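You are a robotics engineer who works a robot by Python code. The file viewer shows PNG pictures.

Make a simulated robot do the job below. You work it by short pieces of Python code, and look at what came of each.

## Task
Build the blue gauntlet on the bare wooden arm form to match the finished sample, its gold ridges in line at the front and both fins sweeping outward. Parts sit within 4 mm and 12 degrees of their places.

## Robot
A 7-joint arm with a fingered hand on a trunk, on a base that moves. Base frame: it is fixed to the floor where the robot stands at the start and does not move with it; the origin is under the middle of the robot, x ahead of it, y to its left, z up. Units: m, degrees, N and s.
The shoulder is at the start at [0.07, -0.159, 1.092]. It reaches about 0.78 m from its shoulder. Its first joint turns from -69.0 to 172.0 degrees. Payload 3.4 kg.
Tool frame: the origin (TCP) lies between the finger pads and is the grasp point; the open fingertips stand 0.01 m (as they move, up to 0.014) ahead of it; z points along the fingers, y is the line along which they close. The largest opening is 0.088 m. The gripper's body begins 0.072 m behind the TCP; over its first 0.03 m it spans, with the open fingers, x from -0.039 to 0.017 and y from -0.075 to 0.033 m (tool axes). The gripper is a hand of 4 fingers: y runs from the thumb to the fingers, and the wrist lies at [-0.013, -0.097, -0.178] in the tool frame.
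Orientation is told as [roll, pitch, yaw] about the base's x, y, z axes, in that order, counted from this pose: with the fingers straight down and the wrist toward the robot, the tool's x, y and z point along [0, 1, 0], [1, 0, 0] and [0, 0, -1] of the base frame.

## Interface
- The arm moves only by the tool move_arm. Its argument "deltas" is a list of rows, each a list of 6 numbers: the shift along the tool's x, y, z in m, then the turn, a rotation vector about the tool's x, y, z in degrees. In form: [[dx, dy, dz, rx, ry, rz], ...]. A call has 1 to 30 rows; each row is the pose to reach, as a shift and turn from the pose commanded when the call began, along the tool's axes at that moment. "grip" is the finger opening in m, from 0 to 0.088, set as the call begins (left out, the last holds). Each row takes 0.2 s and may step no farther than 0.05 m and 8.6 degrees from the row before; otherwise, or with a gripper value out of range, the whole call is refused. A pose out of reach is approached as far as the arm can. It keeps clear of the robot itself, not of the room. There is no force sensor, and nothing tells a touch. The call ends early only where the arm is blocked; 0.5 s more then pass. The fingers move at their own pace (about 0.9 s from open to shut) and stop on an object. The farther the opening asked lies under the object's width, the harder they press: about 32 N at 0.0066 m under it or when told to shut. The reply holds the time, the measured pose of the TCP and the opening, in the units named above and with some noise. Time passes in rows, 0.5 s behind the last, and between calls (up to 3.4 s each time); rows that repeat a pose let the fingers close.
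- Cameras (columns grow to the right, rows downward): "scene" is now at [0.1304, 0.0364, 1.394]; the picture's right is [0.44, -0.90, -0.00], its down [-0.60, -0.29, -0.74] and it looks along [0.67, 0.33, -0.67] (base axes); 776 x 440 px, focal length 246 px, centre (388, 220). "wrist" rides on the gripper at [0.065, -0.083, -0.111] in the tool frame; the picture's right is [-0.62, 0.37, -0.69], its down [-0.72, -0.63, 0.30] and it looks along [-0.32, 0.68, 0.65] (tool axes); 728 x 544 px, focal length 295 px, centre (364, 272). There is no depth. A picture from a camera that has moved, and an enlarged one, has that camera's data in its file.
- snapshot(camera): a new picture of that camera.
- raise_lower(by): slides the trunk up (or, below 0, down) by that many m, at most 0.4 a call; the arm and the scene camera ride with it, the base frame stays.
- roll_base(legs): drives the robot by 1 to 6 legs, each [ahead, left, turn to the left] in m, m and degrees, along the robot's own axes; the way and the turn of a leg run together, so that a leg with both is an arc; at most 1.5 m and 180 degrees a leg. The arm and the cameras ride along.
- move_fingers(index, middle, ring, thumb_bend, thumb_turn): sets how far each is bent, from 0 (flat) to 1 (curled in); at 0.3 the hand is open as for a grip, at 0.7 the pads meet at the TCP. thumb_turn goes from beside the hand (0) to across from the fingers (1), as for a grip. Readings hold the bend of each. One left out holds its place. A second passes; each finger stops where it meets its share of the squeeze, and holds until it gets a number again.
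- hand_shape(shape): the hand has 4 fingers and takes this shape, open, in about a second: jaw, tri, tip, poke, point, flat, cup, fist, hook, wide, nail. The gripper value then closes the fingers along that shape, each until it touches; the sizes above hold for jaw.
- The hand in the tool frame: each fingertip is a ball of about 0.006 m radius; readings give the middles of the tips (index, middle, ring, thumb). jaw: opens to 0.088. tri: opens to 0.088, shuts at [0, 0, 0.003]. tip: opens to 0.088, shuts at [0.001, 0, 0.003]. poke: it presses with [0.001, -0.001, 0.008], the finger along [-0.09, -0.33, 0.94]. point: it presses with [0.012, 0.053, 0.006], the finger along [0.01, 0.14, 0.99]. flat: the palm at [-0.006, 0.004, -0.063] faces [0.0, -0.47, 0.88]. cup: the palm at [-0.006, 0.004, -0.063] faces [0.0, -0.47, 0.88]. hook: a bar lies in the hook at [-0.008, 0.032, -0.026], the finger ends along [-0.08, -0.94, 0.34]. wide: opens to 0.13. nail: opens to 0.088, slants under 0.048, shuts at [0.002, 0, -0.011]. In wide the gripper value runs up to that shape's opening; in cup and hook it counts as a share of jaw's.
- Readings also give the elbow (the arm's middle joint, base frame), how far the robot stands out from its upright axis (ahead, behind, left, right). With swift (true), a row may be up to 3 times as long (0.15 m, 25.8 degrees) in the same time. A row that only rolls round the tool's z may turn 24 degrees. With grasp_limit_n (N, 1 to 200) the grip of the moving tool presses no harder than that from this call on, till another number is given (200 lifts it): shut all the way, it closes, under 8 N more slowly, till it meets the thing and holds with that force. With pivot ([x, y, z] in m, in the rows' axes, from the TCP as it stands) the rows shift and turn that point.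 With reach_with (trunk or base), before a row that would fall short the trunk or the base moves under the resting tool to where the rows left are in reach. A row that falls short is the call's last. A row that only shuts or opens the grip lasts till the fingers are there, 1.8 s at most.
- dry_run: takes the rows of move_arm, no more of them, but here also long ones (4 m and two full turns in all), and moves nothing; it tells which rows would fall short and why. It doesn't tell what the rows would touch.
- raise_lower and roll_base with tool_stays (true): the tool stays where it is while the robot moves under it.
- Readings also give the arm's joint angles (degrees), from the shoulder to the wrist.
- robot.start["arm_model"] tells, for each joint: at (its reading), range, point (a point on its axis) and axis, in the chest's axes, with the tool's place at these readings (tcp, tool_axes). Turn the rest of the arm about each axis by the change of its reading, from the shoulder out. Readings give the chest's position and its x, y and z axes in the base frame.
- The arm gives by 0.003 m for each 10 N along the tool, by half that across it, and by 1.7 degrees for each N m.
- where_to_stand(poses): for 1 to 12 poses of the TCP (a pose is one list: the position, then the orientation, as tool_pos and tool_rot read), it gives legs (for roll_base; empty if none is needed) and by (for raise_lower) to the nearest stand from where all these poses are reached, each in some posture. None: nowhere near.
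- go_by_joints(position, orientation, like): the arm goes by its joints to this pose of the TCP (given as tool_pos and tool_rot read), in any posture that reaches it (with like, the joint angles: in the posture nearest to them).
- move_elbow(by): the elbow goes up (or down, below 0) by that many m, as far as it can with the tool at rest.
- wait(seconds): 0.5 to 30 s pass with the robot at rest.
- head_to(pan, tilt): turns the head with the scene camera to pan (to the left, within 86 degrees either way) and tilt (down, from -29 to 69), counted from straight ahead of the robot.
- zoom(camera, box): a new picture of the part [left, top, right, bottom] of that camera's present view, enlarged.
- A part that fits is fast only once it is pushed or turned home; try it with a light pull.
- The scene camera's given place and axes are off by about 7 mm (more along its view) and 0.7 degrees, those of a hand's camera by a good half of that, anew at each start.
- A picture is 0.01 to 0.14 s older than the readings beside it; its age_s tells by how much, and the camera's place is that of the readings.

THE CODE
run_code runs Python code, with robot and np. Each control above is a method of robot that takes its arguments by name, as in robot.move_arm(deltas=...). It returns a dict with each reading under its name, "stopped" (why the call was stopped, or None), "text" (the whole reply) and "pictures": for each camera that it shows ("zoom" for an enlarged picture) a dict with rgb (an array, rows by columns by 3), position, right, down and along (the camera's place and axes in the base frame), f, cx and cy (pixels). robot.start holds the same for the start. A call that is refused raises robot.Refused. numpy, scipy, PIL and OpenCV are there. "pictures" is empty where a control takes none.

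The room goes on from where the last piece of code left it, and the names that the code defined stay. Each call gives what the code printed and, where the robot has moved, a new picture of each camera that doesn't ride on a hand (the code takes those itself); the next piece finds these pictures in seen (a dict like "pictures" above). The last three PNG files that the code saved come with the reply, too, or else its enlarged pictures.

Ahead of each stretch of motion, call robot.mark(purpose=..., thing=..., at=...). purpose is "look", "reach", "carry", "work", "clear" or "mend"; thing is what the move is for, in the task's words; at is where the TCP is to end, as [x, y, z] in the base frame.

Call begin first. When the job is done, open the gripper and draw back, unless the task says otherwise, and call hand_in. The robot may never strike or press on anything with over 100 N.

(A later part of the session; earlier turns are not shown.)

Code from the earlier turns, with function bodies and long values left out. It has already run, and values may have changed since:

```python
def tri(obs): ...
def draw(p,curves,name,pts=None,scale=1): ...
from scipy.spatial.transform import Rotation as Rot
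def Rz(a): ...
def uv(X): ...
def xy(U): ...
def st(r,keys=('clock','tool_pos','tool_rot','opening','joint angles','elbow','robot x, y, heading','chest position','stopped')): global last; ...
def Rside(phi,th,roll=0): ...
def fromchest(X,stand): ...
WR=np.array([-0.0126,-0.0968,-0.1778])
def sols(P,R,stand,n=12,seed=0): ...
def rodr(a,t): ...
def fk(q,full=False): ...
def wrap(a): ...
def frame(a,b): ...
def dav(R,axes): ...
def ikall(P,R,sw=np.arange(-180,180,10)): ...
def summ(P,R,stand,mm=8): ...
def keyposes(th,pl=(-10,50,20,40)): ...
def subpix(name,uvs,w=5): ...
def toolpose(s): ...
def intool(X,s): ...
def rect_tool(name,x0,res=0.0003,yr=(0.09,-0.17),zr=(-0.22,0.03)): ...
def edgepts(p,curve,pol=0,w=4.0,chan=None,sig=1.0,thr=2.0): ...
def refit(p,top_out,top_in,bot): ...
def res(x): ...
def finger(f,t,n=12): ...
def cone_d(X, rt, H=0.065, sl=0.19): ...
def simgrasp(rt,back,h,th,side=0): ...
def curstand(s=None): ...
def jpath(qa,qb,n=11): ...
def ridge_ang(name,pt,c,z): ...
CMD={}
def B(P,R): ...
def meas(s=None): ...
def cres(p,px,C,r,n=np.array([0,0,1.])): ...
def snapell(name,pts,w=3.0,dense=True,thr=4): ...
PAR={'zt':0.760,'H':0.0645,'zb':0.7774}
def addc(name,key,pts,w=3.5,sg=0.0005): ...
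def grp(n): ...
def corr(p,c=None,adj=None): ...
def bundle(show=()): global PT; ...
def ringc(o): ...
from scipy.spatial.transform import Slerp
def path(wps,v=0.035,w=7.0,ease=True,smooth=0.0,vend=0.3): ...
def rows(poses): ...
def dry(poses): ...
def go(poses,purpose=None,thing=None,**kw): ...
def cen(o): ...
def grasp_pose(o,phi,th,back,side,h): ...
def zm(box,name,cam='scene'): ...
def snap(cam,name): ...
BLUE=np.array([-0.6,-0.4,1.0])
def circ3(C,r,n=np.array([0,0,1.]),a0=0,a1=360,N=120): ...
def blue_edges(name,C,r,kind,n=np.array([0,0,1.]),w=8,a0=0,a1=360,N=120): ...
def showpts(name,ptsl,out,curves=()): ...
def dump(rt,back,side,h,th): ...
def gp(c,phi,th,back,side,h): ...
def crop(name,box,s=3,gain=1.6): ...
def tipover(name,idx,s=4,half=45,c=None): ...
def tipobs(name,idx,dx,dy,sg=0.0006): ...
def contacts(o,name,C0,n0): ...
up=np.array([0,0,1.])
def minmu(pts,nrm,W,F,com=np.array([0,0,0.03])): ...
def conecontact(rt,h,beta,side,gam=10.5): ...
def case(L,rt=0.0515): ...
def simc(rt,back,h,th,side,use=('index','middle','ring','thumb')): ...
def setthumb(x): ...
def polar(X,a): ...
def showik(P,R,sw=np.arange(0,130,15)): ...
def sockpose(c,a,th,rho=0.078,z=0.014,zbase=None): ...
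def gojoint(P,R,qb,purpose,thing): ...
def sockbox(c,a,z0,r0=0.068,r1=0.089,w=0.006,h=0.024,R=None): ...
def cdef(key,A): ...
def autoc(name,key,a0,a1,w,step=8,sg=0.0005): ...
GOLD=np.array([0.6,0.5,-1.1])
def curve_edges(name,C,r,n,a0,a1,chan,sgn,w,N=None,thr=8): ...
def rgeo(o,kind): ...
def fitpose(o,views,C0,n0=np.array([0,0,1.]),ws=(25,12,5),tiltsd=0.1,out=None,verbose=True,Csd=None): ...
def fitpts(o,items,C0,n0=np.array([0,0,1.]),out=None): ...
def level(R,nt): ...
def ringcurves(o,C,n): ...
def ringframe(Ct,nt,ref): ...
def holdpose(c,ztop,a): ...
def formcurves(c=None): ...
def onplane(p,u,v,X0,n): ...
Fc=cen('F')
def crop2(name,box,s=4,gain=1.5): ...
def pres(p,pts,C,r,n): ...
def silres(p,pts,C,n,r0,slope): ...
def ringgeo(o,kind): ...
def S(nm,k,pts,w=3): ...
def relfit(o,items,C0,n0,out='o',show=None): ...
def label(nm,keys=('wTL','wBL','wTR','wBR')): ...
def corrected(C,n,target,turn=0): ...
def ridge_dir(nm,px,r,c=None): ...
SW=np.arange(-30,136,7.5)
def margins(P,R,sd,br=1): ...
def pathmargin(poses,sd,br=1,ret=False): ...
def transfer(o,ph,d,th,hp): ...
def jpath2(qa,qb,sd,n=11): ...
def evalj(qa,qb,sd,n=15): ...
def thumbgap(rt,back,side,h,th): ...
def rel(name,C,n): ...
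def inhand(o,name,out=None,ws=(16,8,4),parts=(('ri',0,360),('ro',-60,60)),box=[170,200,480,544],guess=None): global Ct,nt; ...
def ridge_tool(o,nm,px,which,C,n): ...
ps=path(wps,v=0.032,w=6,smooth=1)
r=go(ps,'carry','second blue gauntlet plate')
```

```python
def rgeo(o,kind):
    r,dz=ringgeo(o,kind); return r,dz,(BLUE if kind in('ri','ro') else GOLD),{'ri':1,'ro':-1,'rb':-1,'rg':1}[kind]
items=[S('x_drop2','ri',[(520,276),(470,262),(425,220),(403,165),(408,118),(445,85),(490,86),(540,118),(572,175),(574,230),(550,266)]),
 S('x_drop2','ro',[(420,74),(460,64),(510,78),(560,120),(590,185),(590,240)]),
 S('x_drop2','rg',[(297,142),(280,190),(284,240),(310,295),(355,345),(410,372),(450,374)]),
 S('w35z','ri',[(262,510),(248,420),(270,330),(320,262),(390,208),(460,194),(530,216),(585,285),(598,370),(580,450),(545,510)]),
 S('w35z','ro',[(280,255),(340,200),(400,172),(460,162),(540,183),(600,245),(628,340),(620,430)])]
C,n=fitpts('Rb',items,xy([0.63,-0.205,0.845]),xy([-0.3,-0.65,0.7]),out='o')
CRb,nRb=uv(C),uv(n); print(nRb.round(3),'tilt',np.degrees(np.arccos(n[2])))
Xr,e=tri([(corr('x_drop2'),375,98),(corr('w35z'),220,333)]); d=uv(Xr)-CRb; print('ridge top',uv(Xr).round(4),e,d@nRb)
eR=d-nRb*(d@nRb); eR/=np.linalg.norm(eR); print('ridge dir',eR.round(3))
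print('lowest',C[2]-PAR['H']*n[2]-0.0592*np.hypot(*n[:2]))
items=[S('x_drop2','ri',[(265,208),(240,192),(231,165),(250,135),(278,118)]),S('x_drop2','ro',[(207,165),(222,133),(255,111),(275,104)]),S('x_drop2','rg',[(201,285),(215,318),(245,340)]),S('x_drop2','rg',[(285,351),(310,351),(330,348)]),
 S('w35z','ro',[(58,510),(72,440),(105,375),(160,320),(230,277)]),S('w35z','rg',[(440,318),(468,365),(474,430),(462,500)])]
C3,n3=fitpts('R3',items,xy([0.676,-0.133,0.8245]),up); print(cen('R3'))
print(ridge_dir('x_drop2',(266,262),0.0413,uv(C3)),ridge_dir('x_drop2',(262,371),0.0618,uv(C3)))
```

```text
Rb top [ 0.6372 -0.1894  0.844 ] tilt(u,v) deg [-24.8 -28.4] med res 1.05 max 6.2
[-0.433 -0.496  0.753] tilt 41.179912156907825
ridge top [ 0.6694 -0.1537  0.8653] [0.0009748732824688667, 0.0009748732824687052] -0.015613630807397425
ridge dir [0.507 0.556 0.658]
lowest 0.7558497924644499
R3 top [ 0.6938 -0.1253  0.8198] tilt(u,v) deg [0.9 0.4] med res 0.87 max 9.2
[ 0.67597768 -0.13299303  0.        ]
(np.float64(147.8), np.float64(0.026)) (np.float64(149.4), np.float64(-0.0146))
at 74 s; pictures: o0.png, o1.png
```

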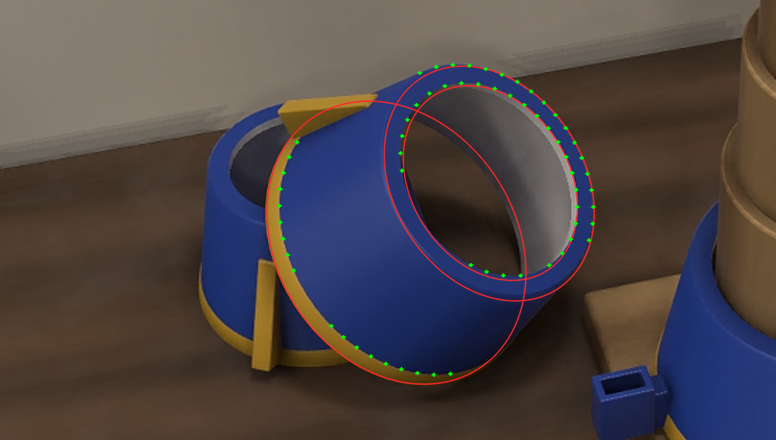

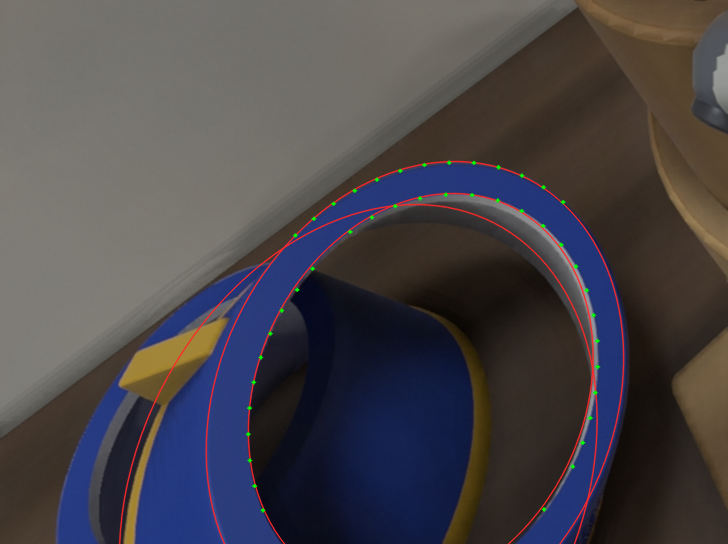

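```python
stand=curstand()
CRb=CRb+np.array([-0.002,0,0.002])
def wallpose(C,n,e,tilt,depth=0.011,rw=0.046):
    """thumb outside, fingers inside; e: outward radial at the pinch"""
    t=np.radians(tilt); z=-(n*np.cos(t)+e*np.sin(t)); y=-(e*np.cos(t)-n*np.sin(t)); R=np.stack([np.cross(y,z),y,z],1)
    return np.array(C)+e*rw-n*depth-z*0.003,R
def eaz(n,e1,psi): p=np.radians(psi); return e1*np.cos(p)+np.cross(n,e1)*np.sin(p)
def interp(wps,k=3):
    out=[wps[0]]
    for (P0,R0_),(P1,R1) in zip(wps[:-1],wps[1:]):
        sl=Slerp([0,1],Rot.from_matrix([R0_,R1]))
        out+=[(P0+(P1-P0)*t,sl(t).as_matrix()) for t in np.linspace(0,1,k+1)[1:]]
    return out
for psi in (60,75,90):
    G=wallpose(CRb,nRb,eaz(nRb,eR,psi),20); print('psi',psi,G[0].round(3),'wrist',(G[0]+G[1]@WR).round(3),summ(*G,stand,3))
    for az in (180,200,220,240):
        e=Rz(az)@[1,0,0]; em=Rz((az+110)/2)@[1,0,0]
        L=interp([G,wallpose([0.60,-0.13,0.95],up,Rz(120)@[1,0,0],30),wallpose([0.57,-0.15,1.1],up,em,30),wallpose([*Fc[:2],1.10],up,e,30),wallpose([*Fc[:2],1.005],up,e,30)])
        print('   az',az,'ridge',az-psi,[round(pathmargin(L,stand,br)) for br in (1,-1)])
```

```text
psi 60 [ 0.62  -0.145  0.856] wrist [ 0.493 -0.084  1.001]  | q6+ sw [0, 15, 30, 45, 60, 75, 90, 105, 120, 135] best 75 [ 91.  18.  72.  69.  49.  76. -28.] m39 | q6- sw [0, 15, 30, 45, 60, 75, 90, 105] best 90 [  82.   20.   87.   69. -142.  -82.  145.] m22
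   az 180 ridge 120 [15, 15]
   az 200 ridge 140 [-1, 15]
   az 220 ridge 160 [-9, 0]
   az 240 ridge 180 [-9, -9]
psi 75 [ 0.611 -0.148  0.848] wrist [ 0.455 -0.1    0.969]  | q6+ sw [0, 15, 30, 45, 60, 75, 90, 105, 120, 135] best 60 [ 98.  21.  55.  82.  41.  67. -18.] m44 | q6- sw [60, 75, 90] best 75 [  89.   25.   70.   82. -147.  -73.  154.] m17
   az 180 ridge 105 [15, 15]
   az 200 ridge 125 [-1, 15]
   az 220 ridge 145 [-9, 0]
   az 240 ridge 165 [-9, -9]
psi 90 [ 0.604 -0.154  0.84 ] wrist [ 0.426 -0.126  0.934]  | q6+ sw [0, 15, 30, 45, 60, 75, 90, 105, 120] best 60 [ 96.  26.  52.  89.  21.  65. -15.] m49 | q6- sw [0, 15, 60] best 0 [ 116.  -11.    5.   89. -139.  -43. -152.] m12
   az 180 ridge 90 [15, 5]
   az 200 ridge 110 [-1, 5]
   az 220 ridge 130 [-9, 0]
   az 240 ridge 150 [-9, -9]
at 74 s; pictures: none, as the robot has not moved
```

```python
def ridgepose(o,c,a,th,zbot,zi=0.026,gap=0.0052):
    """tri pinch on the ridge (pointing to azimuth a): the index tip at height zi, 'gap' off the wall"""
    R=Rside(a-180,th); wall=PAR[o+'ro']+0.185*(PAR['H']-zi); tip=np.array([c[0],c[1],zbot+zi])+Rz(a)@[wall+gap/0.983,0,0]
    return tip-R@[0.0065,0,0.003],R
zt=PAR['zt']; cset=np.array([0.505,-0.135])
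def ridge_transfer(o,c,a,th,zseat):
    c=np.array(c[:2]); L=[]
    for f,g,h in ((0,0,zt),(0.03,0.1,zt+0.09),(0.15,0.3,zt+0.18),(0.5,0.65,1.035),(1,1,1.04),(1,1,0.98),(1,1,0.92),(1,1,zseat)):
        if h>=zseat or f<1: L.append(ridgepose(o,c+(Fc[:2]-c)*f,a+(180-a)*g,th,h))
    return L
for du,dv in ((0,0),(0,0.08),(0,0.15),(-0.05,0.08)):
    sd=(stand[0]+du,stand[1]+dv,stand[2],stand[3]); o=[]
    for psi,az in ((60,240),(60,220),(50,230)):
        G=wallpose(CRb,nRb,eaz(nRb,eR,psi),20); e=Rz(az)@[1,0,0]
        L=interp([G,wallpose([0.60,-0.15,0.91],up,Rz(130)@[1,0,0],28),wallpose([*cset,0.87],up,Rz(az-20)@[1,0,0],28),wallpose([*cset,0.825],up,e,28)],4)
        o.append([round(pathmargin(L,sd,br)) for br in (1,-1)])
    print(du,dv,'W',o,'ridge Rb',[round(pathmargin(ridge_transfer('Rb',cset,a,28,0.835),sd)) for a in (180,165)],'Ra',round(pathmargin(ridge_transfer('Ra',cen('Ra'),221,28,0.888),sd)),'R3',round(pathmargin(ridge_transfer('R3',[0.69,-0.126],150,28,0.94),sd)))
```

```text
0 0 W [[23, -9], [19, -9], [23, -9]] ridge Rb [17, 15] Ra 16 R3 -9
0 0.08 W [[28, -9], [22, -9], [24, -9]] ridge Rb [12, 17] Ra 9 R3 -9
0 0.15 W [[30, -9], [25, -9], [29, -9]] ridge Rb [11, 16] Ra 7 R3 -9
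-0.05 0.08 W [[-9, -9], [33, -2], [31, -9]] ridge Rb [24, 25] Ra 20 R3 -9
at 74 s; pictures: none, as the robot has not moved
```

```python
GW=wallpose(CRb,nRb,eaz(nRb,eR,60),4,depth=0.014,rw=0.047)
L=interp([GW,wallpose([0.60,-0.15,0.91],up,Rz(130)@[1,0,0],4),wallpose([*cset,0.87],up,Rz(220)@[1,0,0],4),wallpose([*cset,0.825],up,Rz(240)@[1,0,0],4)],4)
m,seq=pathmargin(L,stand,1,ret=True); print(m,seq[0],seq[-1])
R1=Slerp([0,1],Rot.from_matrix([CMD['R'],GW[1]]))
ps=path([(CMD['P']+[-0.02,-0.008,0.045],CMD['R']),(np.array([0.53,-0.27,1.075]),R1(0.2).as_matrix()),(np.array([0.55,-0.17,1.03]),R1(0.6).as_matrix())],smooth=1); dry(ps)
r=go(ps,'mend','second blue gauntlet plate',grip=0.088)
r=robot.hand_shape(shape='tri'); st(r,('clock','opening','bend','fingertips'))
pre=(GW[0]+nRb*0.04+[0,0.004,0.008],GW[1])
ps=path([pre],smooth=1); dry(ps)
r=go(ps,'mend','second blue gauntlet plate',grip=0.034); print(r['fingertips'])
snap('wrist','w36'); zm([320,170,410,250],'y_pre')
draw(corr('w36'),ringcurves('Rb',xy(CRb),xy(nRb)),'o1')
```

```text
-9.0 (np.float64(-30.0), None) (np.float64(-30.0), array([118.02355326, -14.34660307, -25.70520963,  90.49849665,
       -85.51084658,  61.15991928,  47.97516891]))
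9 rows: every row is in reach
fingertips at the last pose, as now bent (base frame): [[0.529, 0.284, 1.027], [0.527, 0.273, 1.016], [0.52, 0.266, 1.007], [0.457, 0.294, 1.028]]
clock: 76.1; opening: 0.0902; joint angles: [151.4, 14.7, 20.4, 107.6, 75.6, 33.0, -6.9]; stopped: None
at [ 0.5506 -0.1702  1.0307] err mm [ 0.6 -0.2  0.7] deg [ 0.02  0.15 -0.07] elbow [ 0.16 -0.27  1.31]
clock: 77.0; opening: 0.0812; bend: [0.31, 0.3, 0.92, 0.34, 0.97]; fingertips: [[0.0073, 0.0491, 0.0016], [-0.0078, 0.0505, 0.0026], [-0.0214, -0.0047, -0.0418], [0.0003, -0.0506, 0.0006]]
7 rows: every row is in reach
fingertips at the last pose, as now bent (base frame): [[0.574, 0.325, 0.88], [0.569, 0.314, 0.871], [0.513, 0.295, 0.916], [0.483, 0.353, 0.905]]
clock: 79.2; opening: 0.0319; joint angles: [123.6, 10.4, 24.6, 81.9, 93.3, 33.8, -27.0]; stopped: None
at [ 0.6043 -0.1584  0.8907] err mm [ 0.2  1.  -1.1] deg [-0.08  0.08  0.05] elbow [ 0.26 -0.25  1.21]
[[0.0065, 0.0232, 0.0043], [-0.007, 0.0233, 0.0044], [-0.0212, -0.0054, -0.0468], [-0.0003, -0.023, 0.0031]]
at 79 s; pictures: scene, w36.png, y_pre.png, o1.png
```

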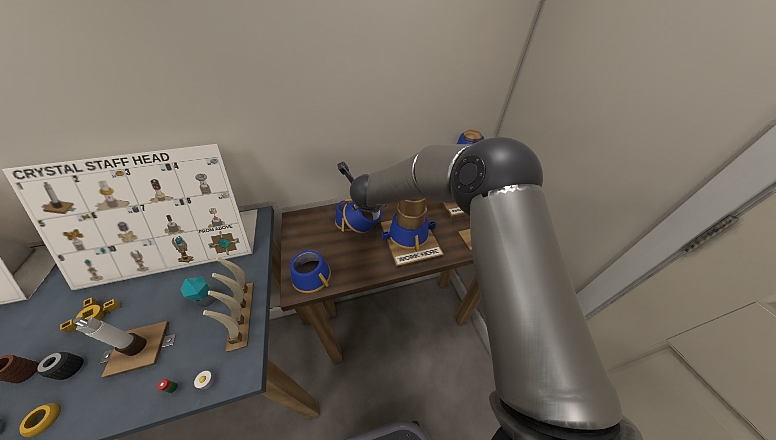

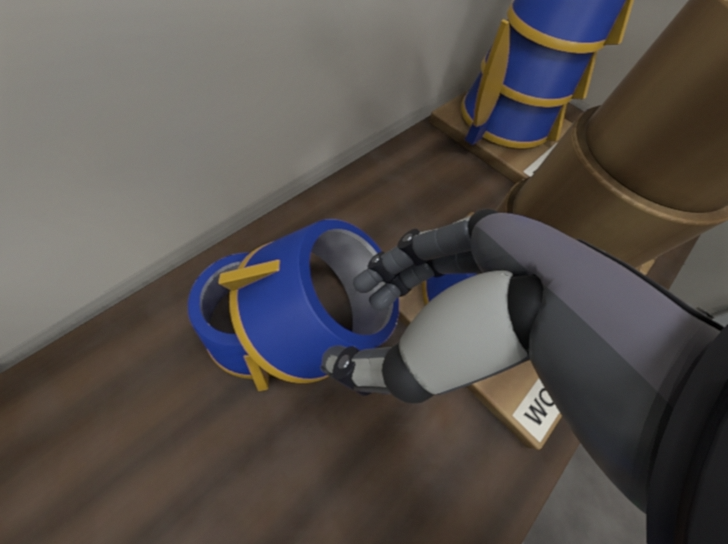

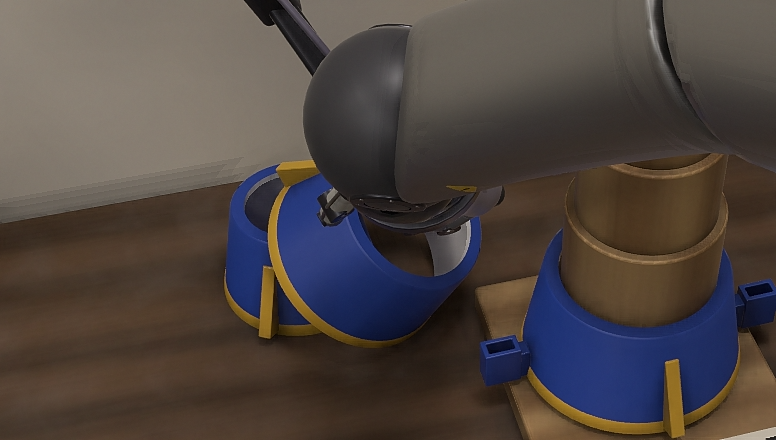

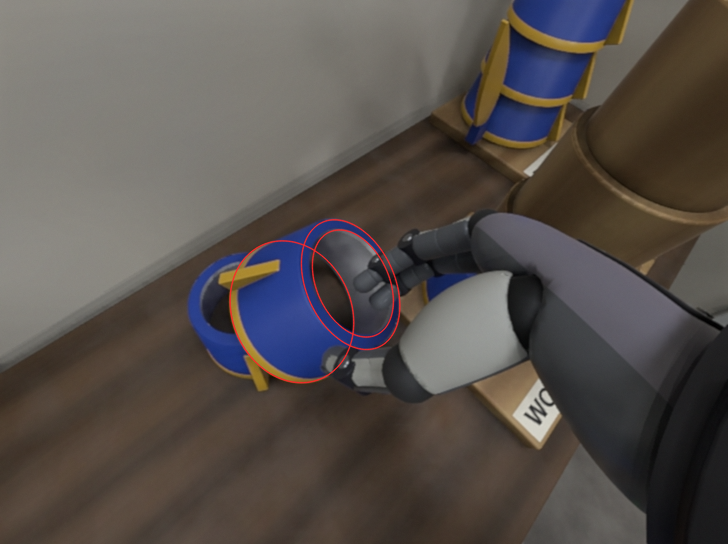

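```python
zm([180,200,420,400],'w36z',cam='wrist')
def fitgen(o,views,C0,n0,ws=(10,6,4),out=None):
    """as fitpose, for any tilt"""
    return fitpose(o,views,C0,n0,ws=ws,tiltsd=1.0,out=out)
C,n=fitgen('Rb',[('w36z',[('ri',-100,140),('ro',-90,0),('rg',70,150)]),('y_pre',[('rg',90,190),('ri',170,230)])],xy(CRb),xy(nRb),out='o')
print(CRb,nRb,uv(n))
CRb,nRb=uv(C),uv(n); eR=eR-nRb*(eR@nRb); eR/=np.linalg.norm(eR)
GW=wallpose(CRb,nRb,eaz(nRb,eR,60),4,depth=0.014,rw=0.047)
for tl in (4,):
    wps=[GW,(GW[0]+[-0.01,0,0.04],GW[1]),wallpose([0.585,-0.15,0.92],up,Rz(130)@[1,0,0],tl),wallpose([0.53,-0.135,0.875],up,Rz(200)@[1,0,0],tl),wallpose([*cset,0.845],up,Rz(240)@[1,0,0],tl),wallpose([*cset,0.825],up,Rz(240)@[1,0,0],tl)]
    for P,R in wps: print(P.round(3),summ(P,R,stand,8))
    dry(path(wps,v=0.06,w=12,smooth=1))
```

```text
Rb top [ 0.6365 -0.1893  0.8463] tilt(u,v) deg [-23.3 -28.1] med res 0.4 n 133
[ 0.63515179 -0.18941602  0.8460031 ] [-0.43339532 -0.49567408  0.7526458 ] [-0.40625334 -0.48971315  0.77145269]
[ 0.623 -0.143  0.854]  | q6+ sw [0, 15, 30, 45, 60, 75, 90, 105, 120, 135] best 75 [ 92.  26.  72.  71.  61.  61. -39.] m49 | q6- sw [0, 15, 30, 45, 60, 75, 90, 105, 120] best 90 [  83.   27.   88.   71. -129.  -68.  136.] m35
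[ 0.613 -0.143  0.894]  | q6+ sw [0, 15, 30, 45, 60, 75, 90, 105, 120, 135] best 75 [ 97.  28.  72.  77.  63.  65. -39.] m50 | q6- sw [0, 15, 30, 45, 60, 75, 90, 105, 120] best 90 [  87.   30.   89.   77. -127.  -73.  136.] m36
[ 0.555 -0.115  0.912]  | q6+ sw [15, 30, 45, 60, 75, 90, 105] best 60 [108.  12.  61.  74.  75.  84. -70.] m31 | q6- sw [15, 30, 45, 60, 75, 90, 105] best 60 [ 108.   12.   61.   74. -105.  -84.  110.] m31
[ 0.487 -0.151  0.867]  | q6+ sw [-15, 0, 15, 30, 45, 60, 75, 90, 105, 120] best 30 [134.  23.  20. 109.  44.  12. -80.] m35 | q6- sw [-15, 0, 30, 45, 60, 75, 90, 105, 120] best 45 [ 128.   34.   31.  109. -121.  -22.   75.] m35
[ 0.482 -0.175  0.837]  | q6+ sw [-30, -15, 0, 15, 30, 60, 75, 90, 105, 120] best 15 [ 127.   17.    6.   92. -130.   32.   63.] m34 | q6- sw [-30, -15, 0, 15, 30, 45, 60, 75, 90, 105, 120] best 60 [110.  47.  46.  92. -39. -29. -53.] m52
[ 0.482 -0.175  0.817]  | q6+ sw [-30, -15, 0, 15, 30, 60, 75, 90, 105, 120] best 15 [ 124.   17.    6.   90. -127.   31.   60.] m37 | q6- sw [-30, -15, 0, 15, 30, 45, 60, 75, 90, 105, 120] best 45 [116.  38.  31.  90.  -8. -23. -77.] m54
17 rows: every row is in reach
fingertips at the last pose, as now bent (base frame): [[0.442, 0.255, 0.815], [0.456, 0.259, 0.815], [0.479, 0.232, 0.863], [0.463, 0.213, 0.812]]
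at 79 s; pictures: scene, w36z.png, o0.png, o1.png
```

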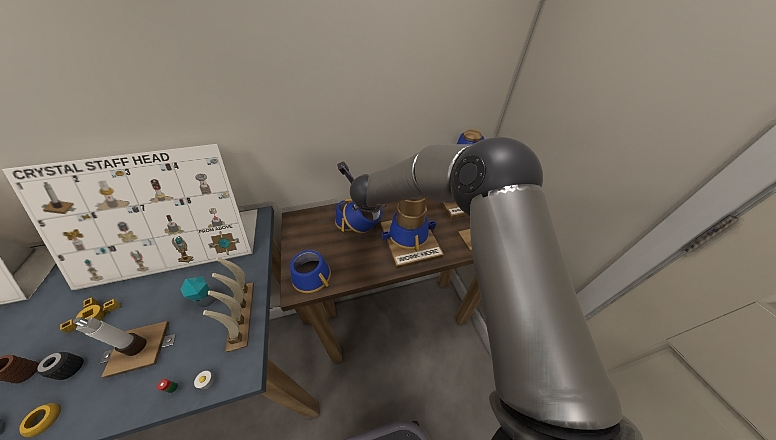

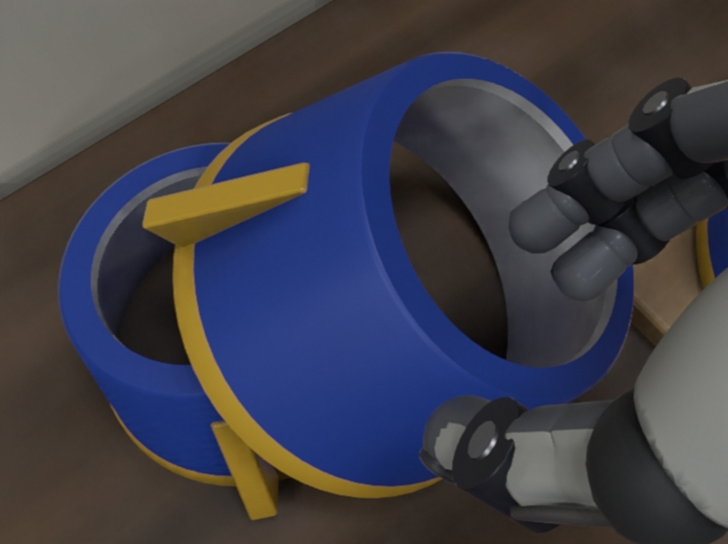

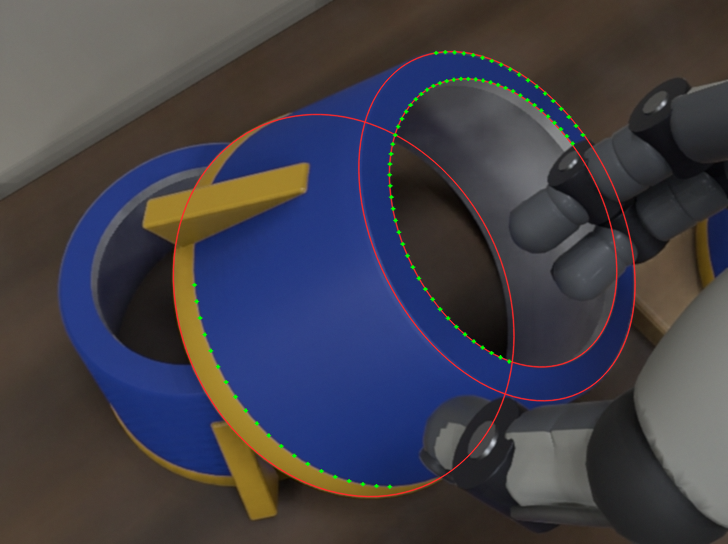

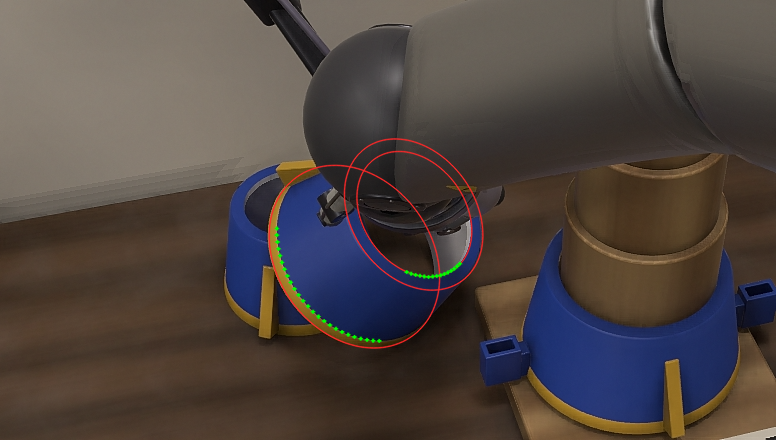

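```python
ps=path([GW],v=0.018); r=go(ps,'mend','second blue gauntlet plate')
r=go([GW],grip=0.0); print(r['fingertips'],r['bend'])
zm([180,200,480,480],'w37z',cam='wrist')
C,n=fitgen('Rb',[('w37z',[('ri',-100,100),('ro',-90,0),('rg',70,150)])],xy(CRb),xy(nRb),ws=(30,15,8,4),out='o')
Ct,nt=rel('w37z',C,n); print(Ct.round(4),nt.round(3))
```

```text
clock: 80.8; opening: 0.0326; joint angles: [114.4, 7.3, 26.8, 71.3, 95.8, 35.0, -31.7]; stopped: None
at [ 0.6228 -0.1438  0.8541] err mm [ 0.3 -0.3  0.4] deg [ 0.19 -0.   -0.  ] elbow [ 0.28 -0.23  1.18]
clock: 82.8; opening: 0.0; joint angles: [114.4, 7.3, 26.8, 71.3, 95.8, 35.0, -31.7]; stopped: None
at [ 0.6228 -0.1437  0.8544] err mm [ 0.3 -0.3  0.7] deg [ 0.13 -0.13  0.07] elbow [ 0.28 -0.23  1.18]
[[0.0064, 0.0008, 0.0029], [-0.008, 0.0022, 0.0026], [-0.0216, -0.0059, -0.0514], [0.0001, -0.0084, 0.0022]] [0.71, 0.72, 0.98, 0.68, 1.0]
Rb top [ 0.6306 -0.1887  0.8614] tilt(u,v) deg [-30.6 -13.1] med res 0.15 n 51
[ 0.0026  0.04   -0.0223] [-0.037 -0.224 -0.974]
at 83 s; pictures: scene, w37z.png, o0.png
```

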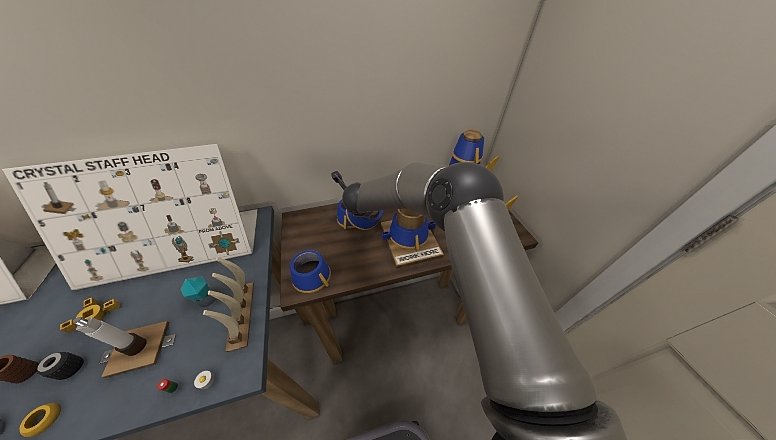

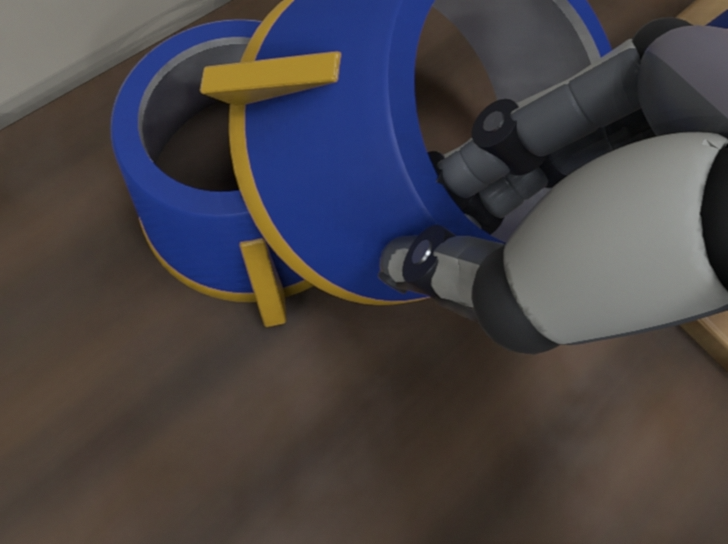

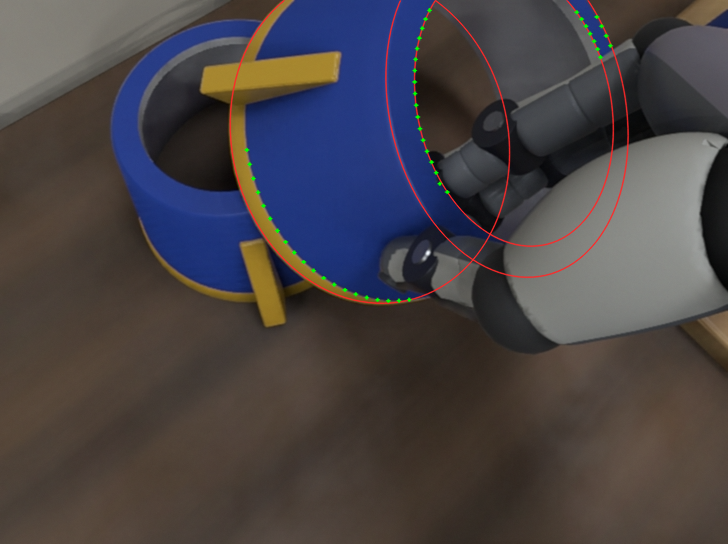

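```python
ridge_t=ridge_tool('Rb','w37z',(339,67),'top',C,n); RF=ringframe(Ct,nt,ridge_t)
c0=CMD['P']+CMD['R']@Ct; a_now=np.degrees(np.arctan2(*(CMD['R']@RF[:,0])[1::-1])); print(c0,a_now)
wps=[(CMD['P']+[-0.018,0.004,0.035],CMD['R']),holdpose([0.575,-0.15],0.915,80),holdpose([0.53,-0.135],0.885,135),holdpose(cset,zt+0.065+0.015,180)]
ps=path(wps,v=0.025,w=7,smooth=1); dry(ps)
for P,R in ps[::3]: print((P+R@Ct).round(3),(P+R@WR).round(3))
```

```text
ridge point depth below top 0.0142
[ 0.62948212 -0.18811306  0.86149574] 54.21196468661686
25 rows: would fall short: row 23, 24, 25 (row 23: joint 7 at its end (1 is at the shoulder); short by 0.01 m and 8.0 degrees; another posture of the arm reaches the last pose; with reach_with the robot looks for a place from which the rows are in reach)
fingertips at the last pose, as now bent (base frame): [[0.447, 0.235, 0.823], [0.461, 0.239, 0.824], [0.471, 0.246, 0.878], [0.455, 0.228, 0.826]]
[ 0.625 -0.187  0.872] [ 0.496 -0.135  1.025]
[ 0.602 -0.177  0.905] [ 0.485 -0.125  1.069]
[ 0.586 -0.16   0.914] [ 0.493 -0.103  1.091]
[ 0.571 -0.147  0.914] [ 0.491 -0.089  1.097]
[ 0.552 -0.141  0.906] [ 0.457 -0.115  1.088]
[ 0.534 -0.137  0.891] [ 0.436 -0.146  1.074]
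[ 0.525 -0.133  0.875] [ 0.436 -0.176  1.058]
[ 0.513 -0.133  0.854] [ 0.445 -0.204  1.036]
[ 0.505 -0.135  0.839] [ 0.454 -0.219  1.022]
at 83 s; pictures: scene
```

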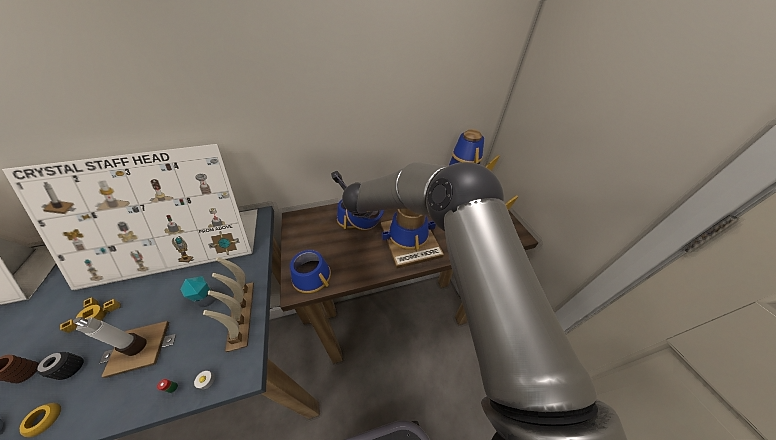

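```python
for aa in (168,165,162):
    wps=[(CMD['P']+[-0.018,0.004,0.035],CMD['R']),holdpose([0.575,-0.15],0.915,80),holdpose([0.53,-0.135],0.885,128),holdpose(cset,zt+0.065+0.012,aa),holdpose(cset,zt+0.065,aa)]
    print(aa); dry(path(wps,v=0.025,w=7,smooth=1))
```

```text
168
24 rows: every row is in reach
fingertips at the last pose, as now bent (base frame): [[0.438, 0.235, 0.808], [0.453, 0.236, 0.809], [0.464, 0.24, 0.863], [0.444, 0.227, 0.811]]
165
23 rows: every row is in reach
fingertips at the last pose, as now bent (base frame): [[0.435, 0.236, 0.808], [0.45, 0.236, 0.809], [0.462, 0.239, 0.863], [0.442, 0.227, 0.811]]
162
23 rows: every row is in reach
fingertips at the last pose, as now bent (base frame): [[0.433, 0.236, 0.808], [0.448, 0.235, 0.809], [0.46, 0.238, 0.863], [0.439, 0.227, 0.811]]
at 83 s; pictures: scene
```

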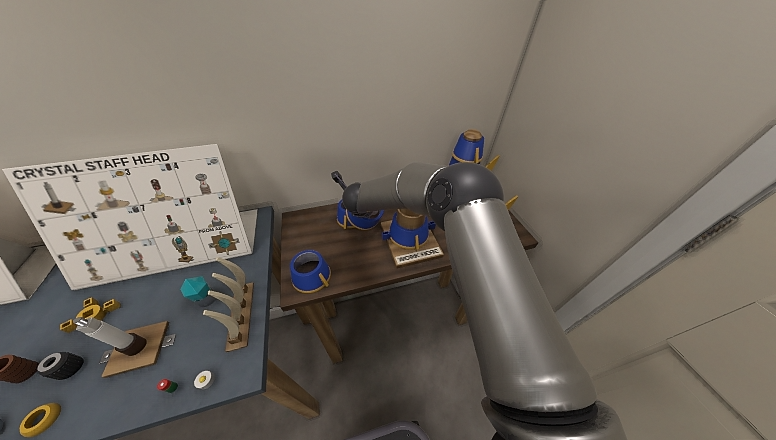

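```python
cset=np.array([0.495,-0.135]); aa=167
wps=[(CMD['P']+[-0.018,0.004,0.035],CMD['R']),holdpose([0.575,-0.15],0.915,80),holdpose([0.525,-0.135],0.885,128),holdpose(cset,zt+0.065+0.012,aa)]
ps=path(wps,v=0.025,w=7,smooth=1); dry(ps)
r=go(ps,'mend','second blue gauntlet plate'); print(r['fingertips'])
zm([180,160,480,440],'w38z',cam='wrist'); Pm,Rm=toolpose(last)
C,n=fitgen('Rb',[('w38z',[('ri',30,230),('ro',30,110),('rg',185,265)])],Pm+Rm@Ct,Rm@nt,ws=(30,15,8,4),out='o')
print(*[a.round(4) for a in rel('w38z',C,n)],Ct.round(4),nt.round(3))
```

```text
23 rows: every row is in reach
fingertips at the last pose, as now bent (base frame): [[0.43, 0.228, 0.82], [0.445, 0.229, 0.821], [0.456, 0.232, 0.875], [0.437, 0.219, 0.823]]
clock: 88.0; opening: 0.0; joint angles: [114.5, 37.8, 43.9, 97.4, 101.6, 35.3, -171.8]; stopped: None
at [ 0.4643 -0.1662  0.8251] err mm [ 0.5 -0.2  1.5] deg [0.1  0.31 0.08] elbow [ 0.23 -0.37  1.16]
[[0.0064, 0.0008, 0.0029], [-0.008, 0.0022, 0.0026], [-0.0212, -0.0031, -0.0553], [0.0001, -0.0084, 0.0022]]
Rb top [ 0.4958 -0.1343  0.8352] tilt(u,v) deg [-0.3 -0. ] med res 0.2 n 92
[ 0.0023  0.0402 -0.0226] [-0.0301 -0.2305 -0.9725] [ 0.0026  0.04   -0.0223] [-0.037 -0.224 -0.974]
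at 88 s; pictures: scene, w38z.png, o0.png
```

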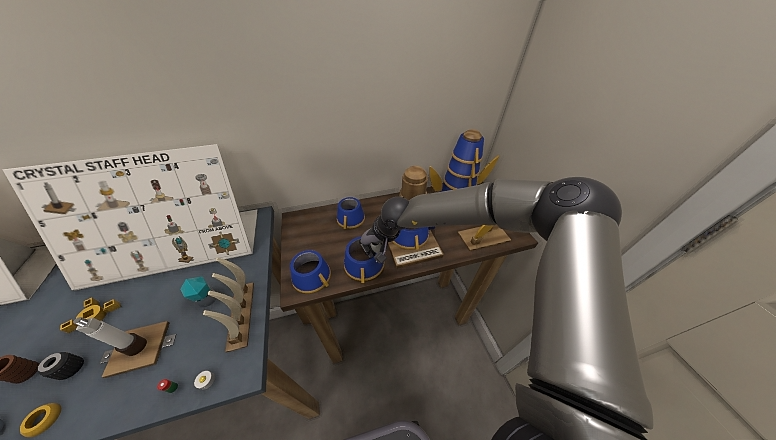

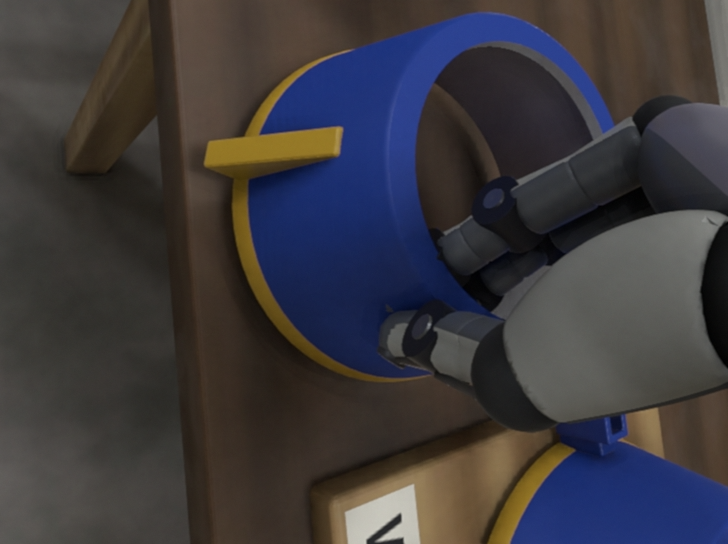

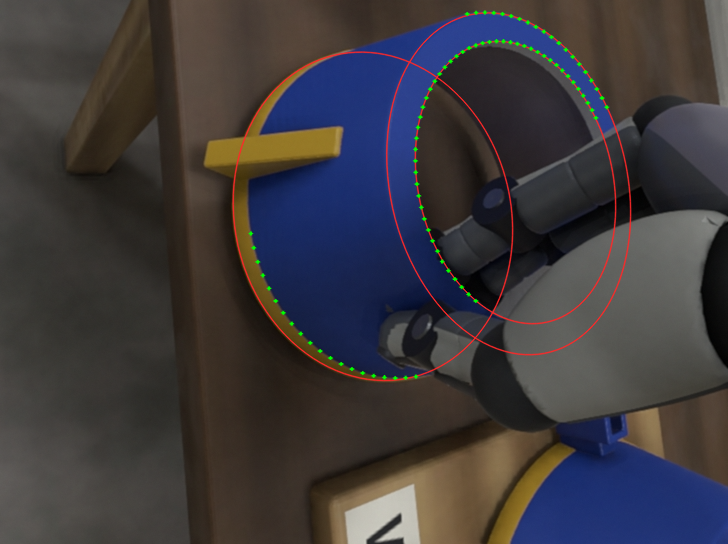

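```python
Ct,nt=rel('w38z',C,n); RF=ringframe(Ct,nt,ridge_t)
ps=path([holdpose(cset,zt+0.065-0.0005,165.5)],v=0.006); r=go(ps,'mend','second blue gauntlet plate')
Ph,Rh=CMD['P'].copy(),CMD['R'].copy()
ps=[(Ph,Rh),(Ph,Rh)]+path([(Ph+[0,0.002,0.03],Rh),(Ph+[-0.03,0.03,0.09],Rz(-15)@Rh)],smooth=1)
r=go(ps,'clear','second blue gauntlet plate',grip=0.034)
snap('wrist','w39'); zm([325,185,405,295],'z_set')
C,n=fitpose('Rb',[('z_set',[('ri',60,200),('rg',120,240)])],xy([*cset,zt+0.065]),ws=(12,6,4),out='o',Csd=0.003)
qc=np.array(last['joint angles'])
Ppre,Rpre=ridgepose('Rb',cset,166,26,zt); Ppre=Ppre+Rz(166)@[0.035,0,0.045]
mm,Q=margins(Ppre,Rpre,stand); print(mm.round(0)); j=int(np.argmax(mm)); print(SW[j],Q[j].round(0),evalj(qc,Q[j],stand)); jpath2(qc,Q[j],stand,7)
```

```text
clock: 89.9; opening: 0.0; joint angles: [113.5, 36.8, 42.7, 97.5, 99.5, 33.5, -168.0]; stopped: None
at [ 0.462  -0.165   0.8117] err mm [-0.4  0.1  0.6] deg [-0.02 -0.17  0.07] elbow [ 0.23 -0.36  1.16]
clock: 93.2; opening: 0.0338; joint angles: [131.0, 34.2, 40.8, 109.6, 98.7, 41.2, -140.9]; stopped: None
at [ 0.4316 -0.1351  0.9011] err mm [-0.8  0.  -0. ] deg [ 0.07 -0.22  0.25] elbow [ 0.21 -0.35  1.23]
Rb top [ 0.4954 -0.1345  0.8233] tilt(u,v) deg [-0.2 -0.1] med res 0.12 n 59
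[-9. -9. -9. -9. -9. -9. -9.  0.  5. 10.  9.  4. -1. -9. -9. -9. -9. -9.
 -9. -9. -9. -9. -9.]
37.5 [106. -13.  37. 106.  76. 100.  63.] {'dev': np.float64(0.038), 'sink': np.float64(0.025), 'len': np.float64(0.15), 'minz': np.float64(0.797), 'maxv': np.float64(-0.005), 'form': np.float64(0.151)}
0.0 tcp [ 0.432 -0.134  0.902] fing [ 0.5  -0.1   0.89] thumb [ 0.37 -0.16  0.93] cam [ 0.34 -0.08  1.04] wrist [ 0.39 -0.16  1.1 ]
0.2 tcp [ 0.412 -0.132  0.862] fing [ 0.49 -0.14  0.85] thumb [ 0.35 -0.13  0.9 ] cam [ 0.37 -0.04  1.  ] wrist [ 0.38 -0.13  1.06]
0.3 tcp [ 0.402 -0.134  0.83 ] fing [ 0.47 -0.17  0.82] thumb [ 0.34 -0.09  0.86] cam [ 0.41 -0.02  0.96] wrist [ 0.37 -0.09  1.03]
0.5 tcp [ 0.4   -0.138  0.809] fing [ 0.44 -0.2   0.82] thumb [ 0.36 -0.07  0.82] cam [ 0.43 -0.02  0.92] wrist [ 0.35 -0.06  0.99]
0.7 tcp [ 0.404 -0.139  0.801] fing [ 0.42 -0.21  0.82] thumb [ 0.38 -0.07  0.8 ] cam [ 0.43 -0.02  0.92] wrist [ 0.33 -0.03  0.96]
0.8 tcp [ 0.406 -0.131  0.809] fing [ 0.39 -0.2   0.83] thumb [ 0.41 -0.06  0.8 ] cam [ 0.41 -0.02  0.93] wrist [ 0.3  -0.    0.92]
1.0 tcp [ 0.399 -0.111  0.827] fing [ 0.37 -0.18  0.83] thumb [ 0.41 -0.04  0.83] cam [ 0.35 -0.01  0.95] wrist [0.26 0.02 0.89]
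at 93 s; pictures: scene, w39.png, z_set.png, o0.png
```

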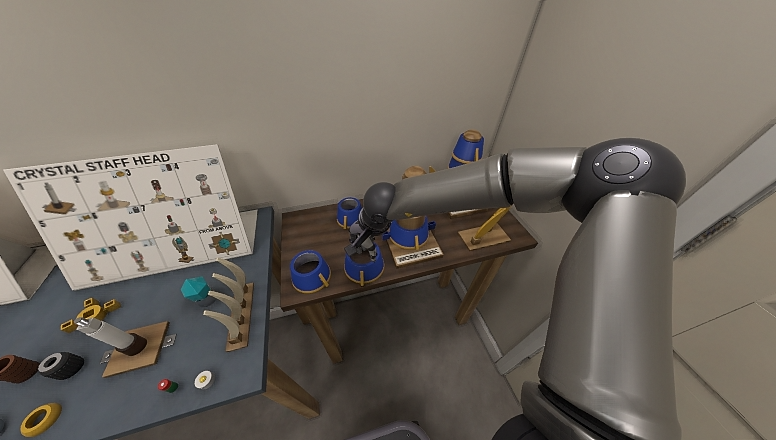

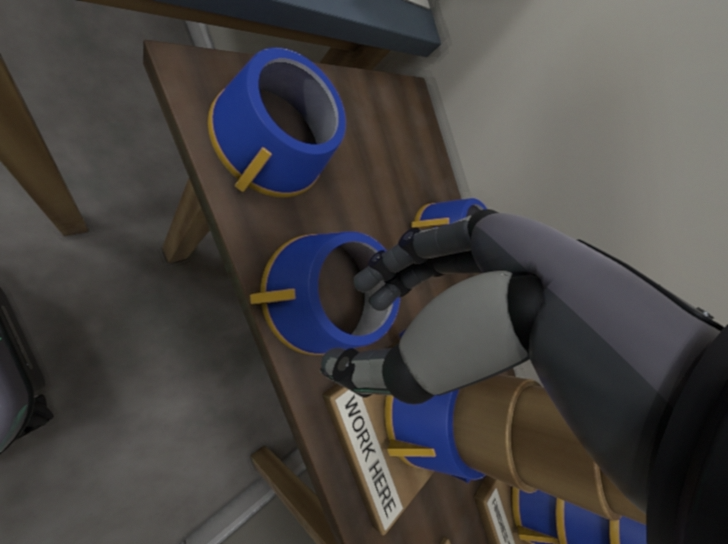

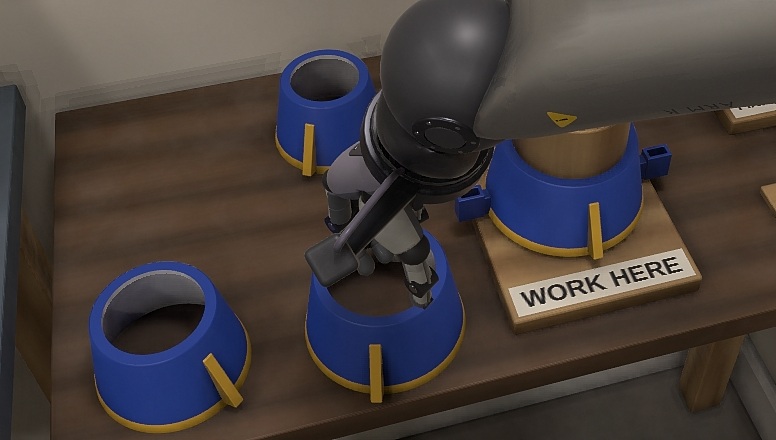

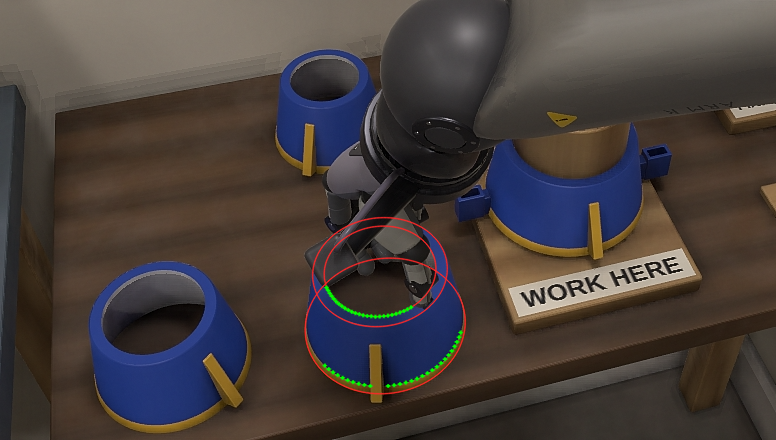

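```python
cRb=uv(C); print(ridge_dir('z_set',(375.5,346),0.0508,cRb),ridge_dir('z_set',(377,402),0.0713,cRb))
aRb=165.5
Ppre,Rpre=ridgepose('Rb',cRb,aRb,26,zt); Ppre=Ppre+Rz(aRb)@[0.04,0,0.05]
mm,Q=margins(Ppre,Rpre,stand); j=int(np.argmax(mm)); print(mm[j],Q[j].round(0),evalj(qc,Q[j],stand))
r=gojoint(Ppre,Rpre,Q[j],'reach','second blue gauntlet plate')
zm([170,160,480,460],'w40z',cam='wrist')
C,n=fitpose('Rb',[('w40z',[('ri',0,360),('ro',-70,40),('rg',95,140)])],xy([*cRb[:2],zt+0.065]),ws=(16,8,4),out='o')
Ct,nt=rel('w40z',C,n); print('by commanded pose',(CMD['P']+CMD['R']@Ct).round(4))
```

```text
(np.float64(163.2), np.float64(0.0278)) (np.float64(163.3), np.float64(-0.0102))
9.950092992985882 [107. -13.  38. 107.  77. 100.  64.] {'dev': np.float64(0.039), 'sink': np.float64(0.027), 'len': np.float64(0.15), 'minz': np.float64(0.801), 'maxv': np.float64(-0.002), 'form': np.float64(0.155)}
clock: 97.8; opening: 0.0338; joint angles: [107.2, -13.2, 37.5, 106.6, 77.6, 100.2, 63.7]; stopped: None
at [ 0.395  -0.1077  0.8309] err mm [1.1 0.7 0.2] [-0.1   0.02  0.1 ]
Rb top [ 0.4935 -0.135   0.8227] tilt(u,v) deg [0.1 0.2] med res 0.29 n 129
by commanded pose [ 0.4947 -0.135   0.8245]
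at 98 s; pictures: scene, w40z.png, o0.png
```

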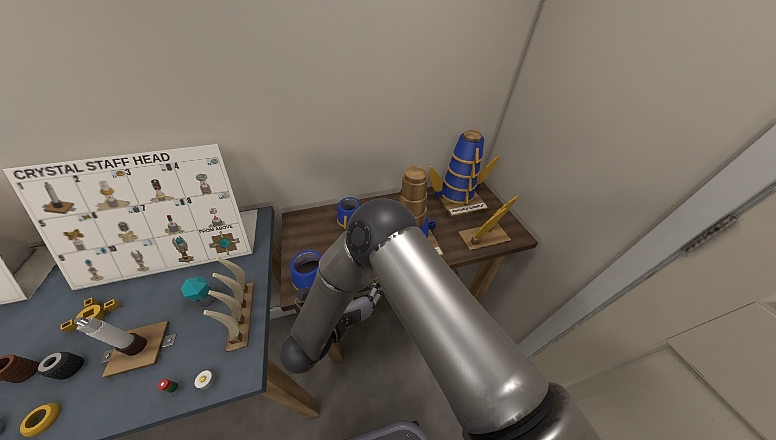

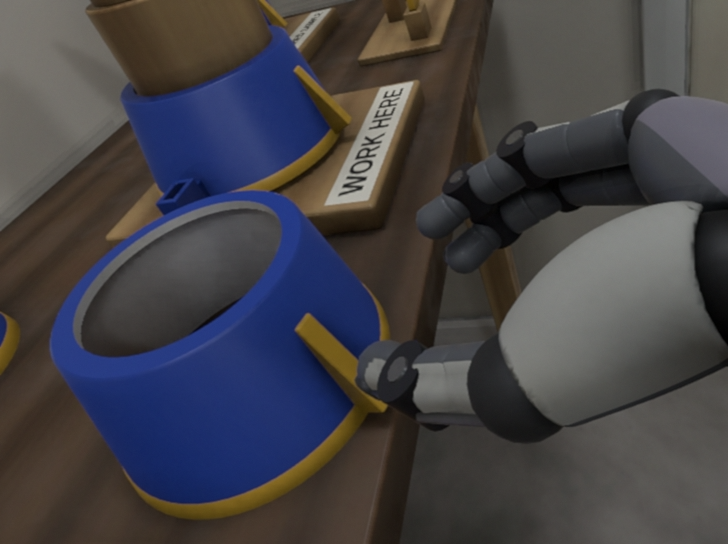

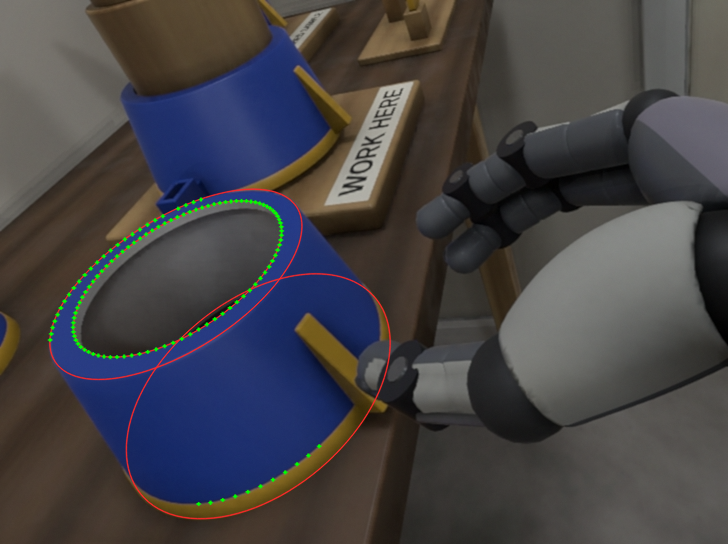

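```python
snap('scene','s50'); snap('wrist','w50')
```

```text
at 98 s; pictures: s50.png, w50.png
```

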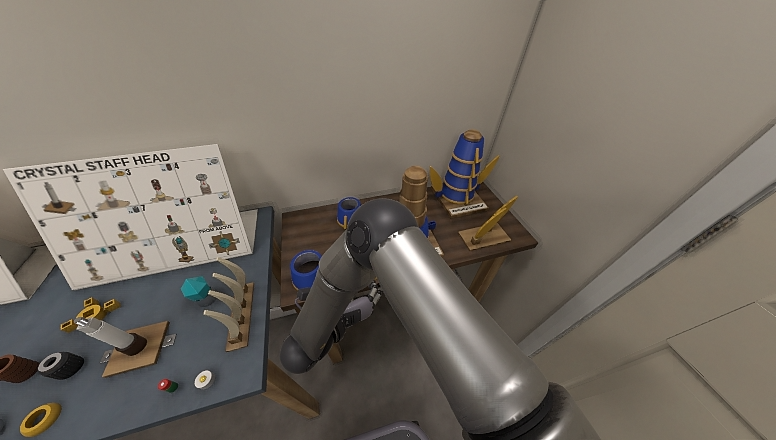

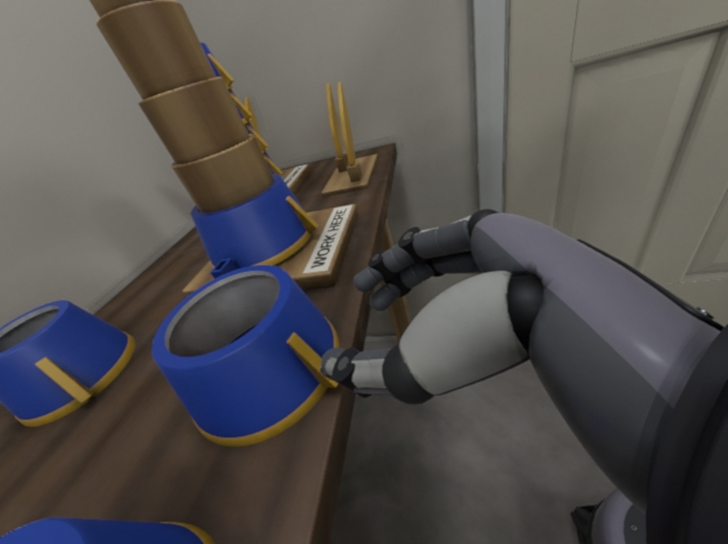

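```python
zm([140,240,420,460],'w50z',cam='wrist')
Pm,Rm=meas()
C,n=fitpose('Rb',[('w50z',[('ri',0,360),('ro',-100,100)])],xy([0.4947,-0.135,0.8245]),ws=(10,6,4),out='o')
Ct_,nt_=rel('w50z',C,n)
print('by commanded pose',CMD['P']+CMD['R']@Ct_, CMD['R']@nt_)
```

```text
Rb top [ 0.4931 -0.1346  0.8229] tilt(u,v) deg [0.2 0. ] med res 0.29 n 132
by commanded pose [ 0.49437057 -0.13470789  0.8246507 ] [ 0.0026193  -0.00187731  0.99995579]
at 98 s; pictures: w50z.png, o0.png
```

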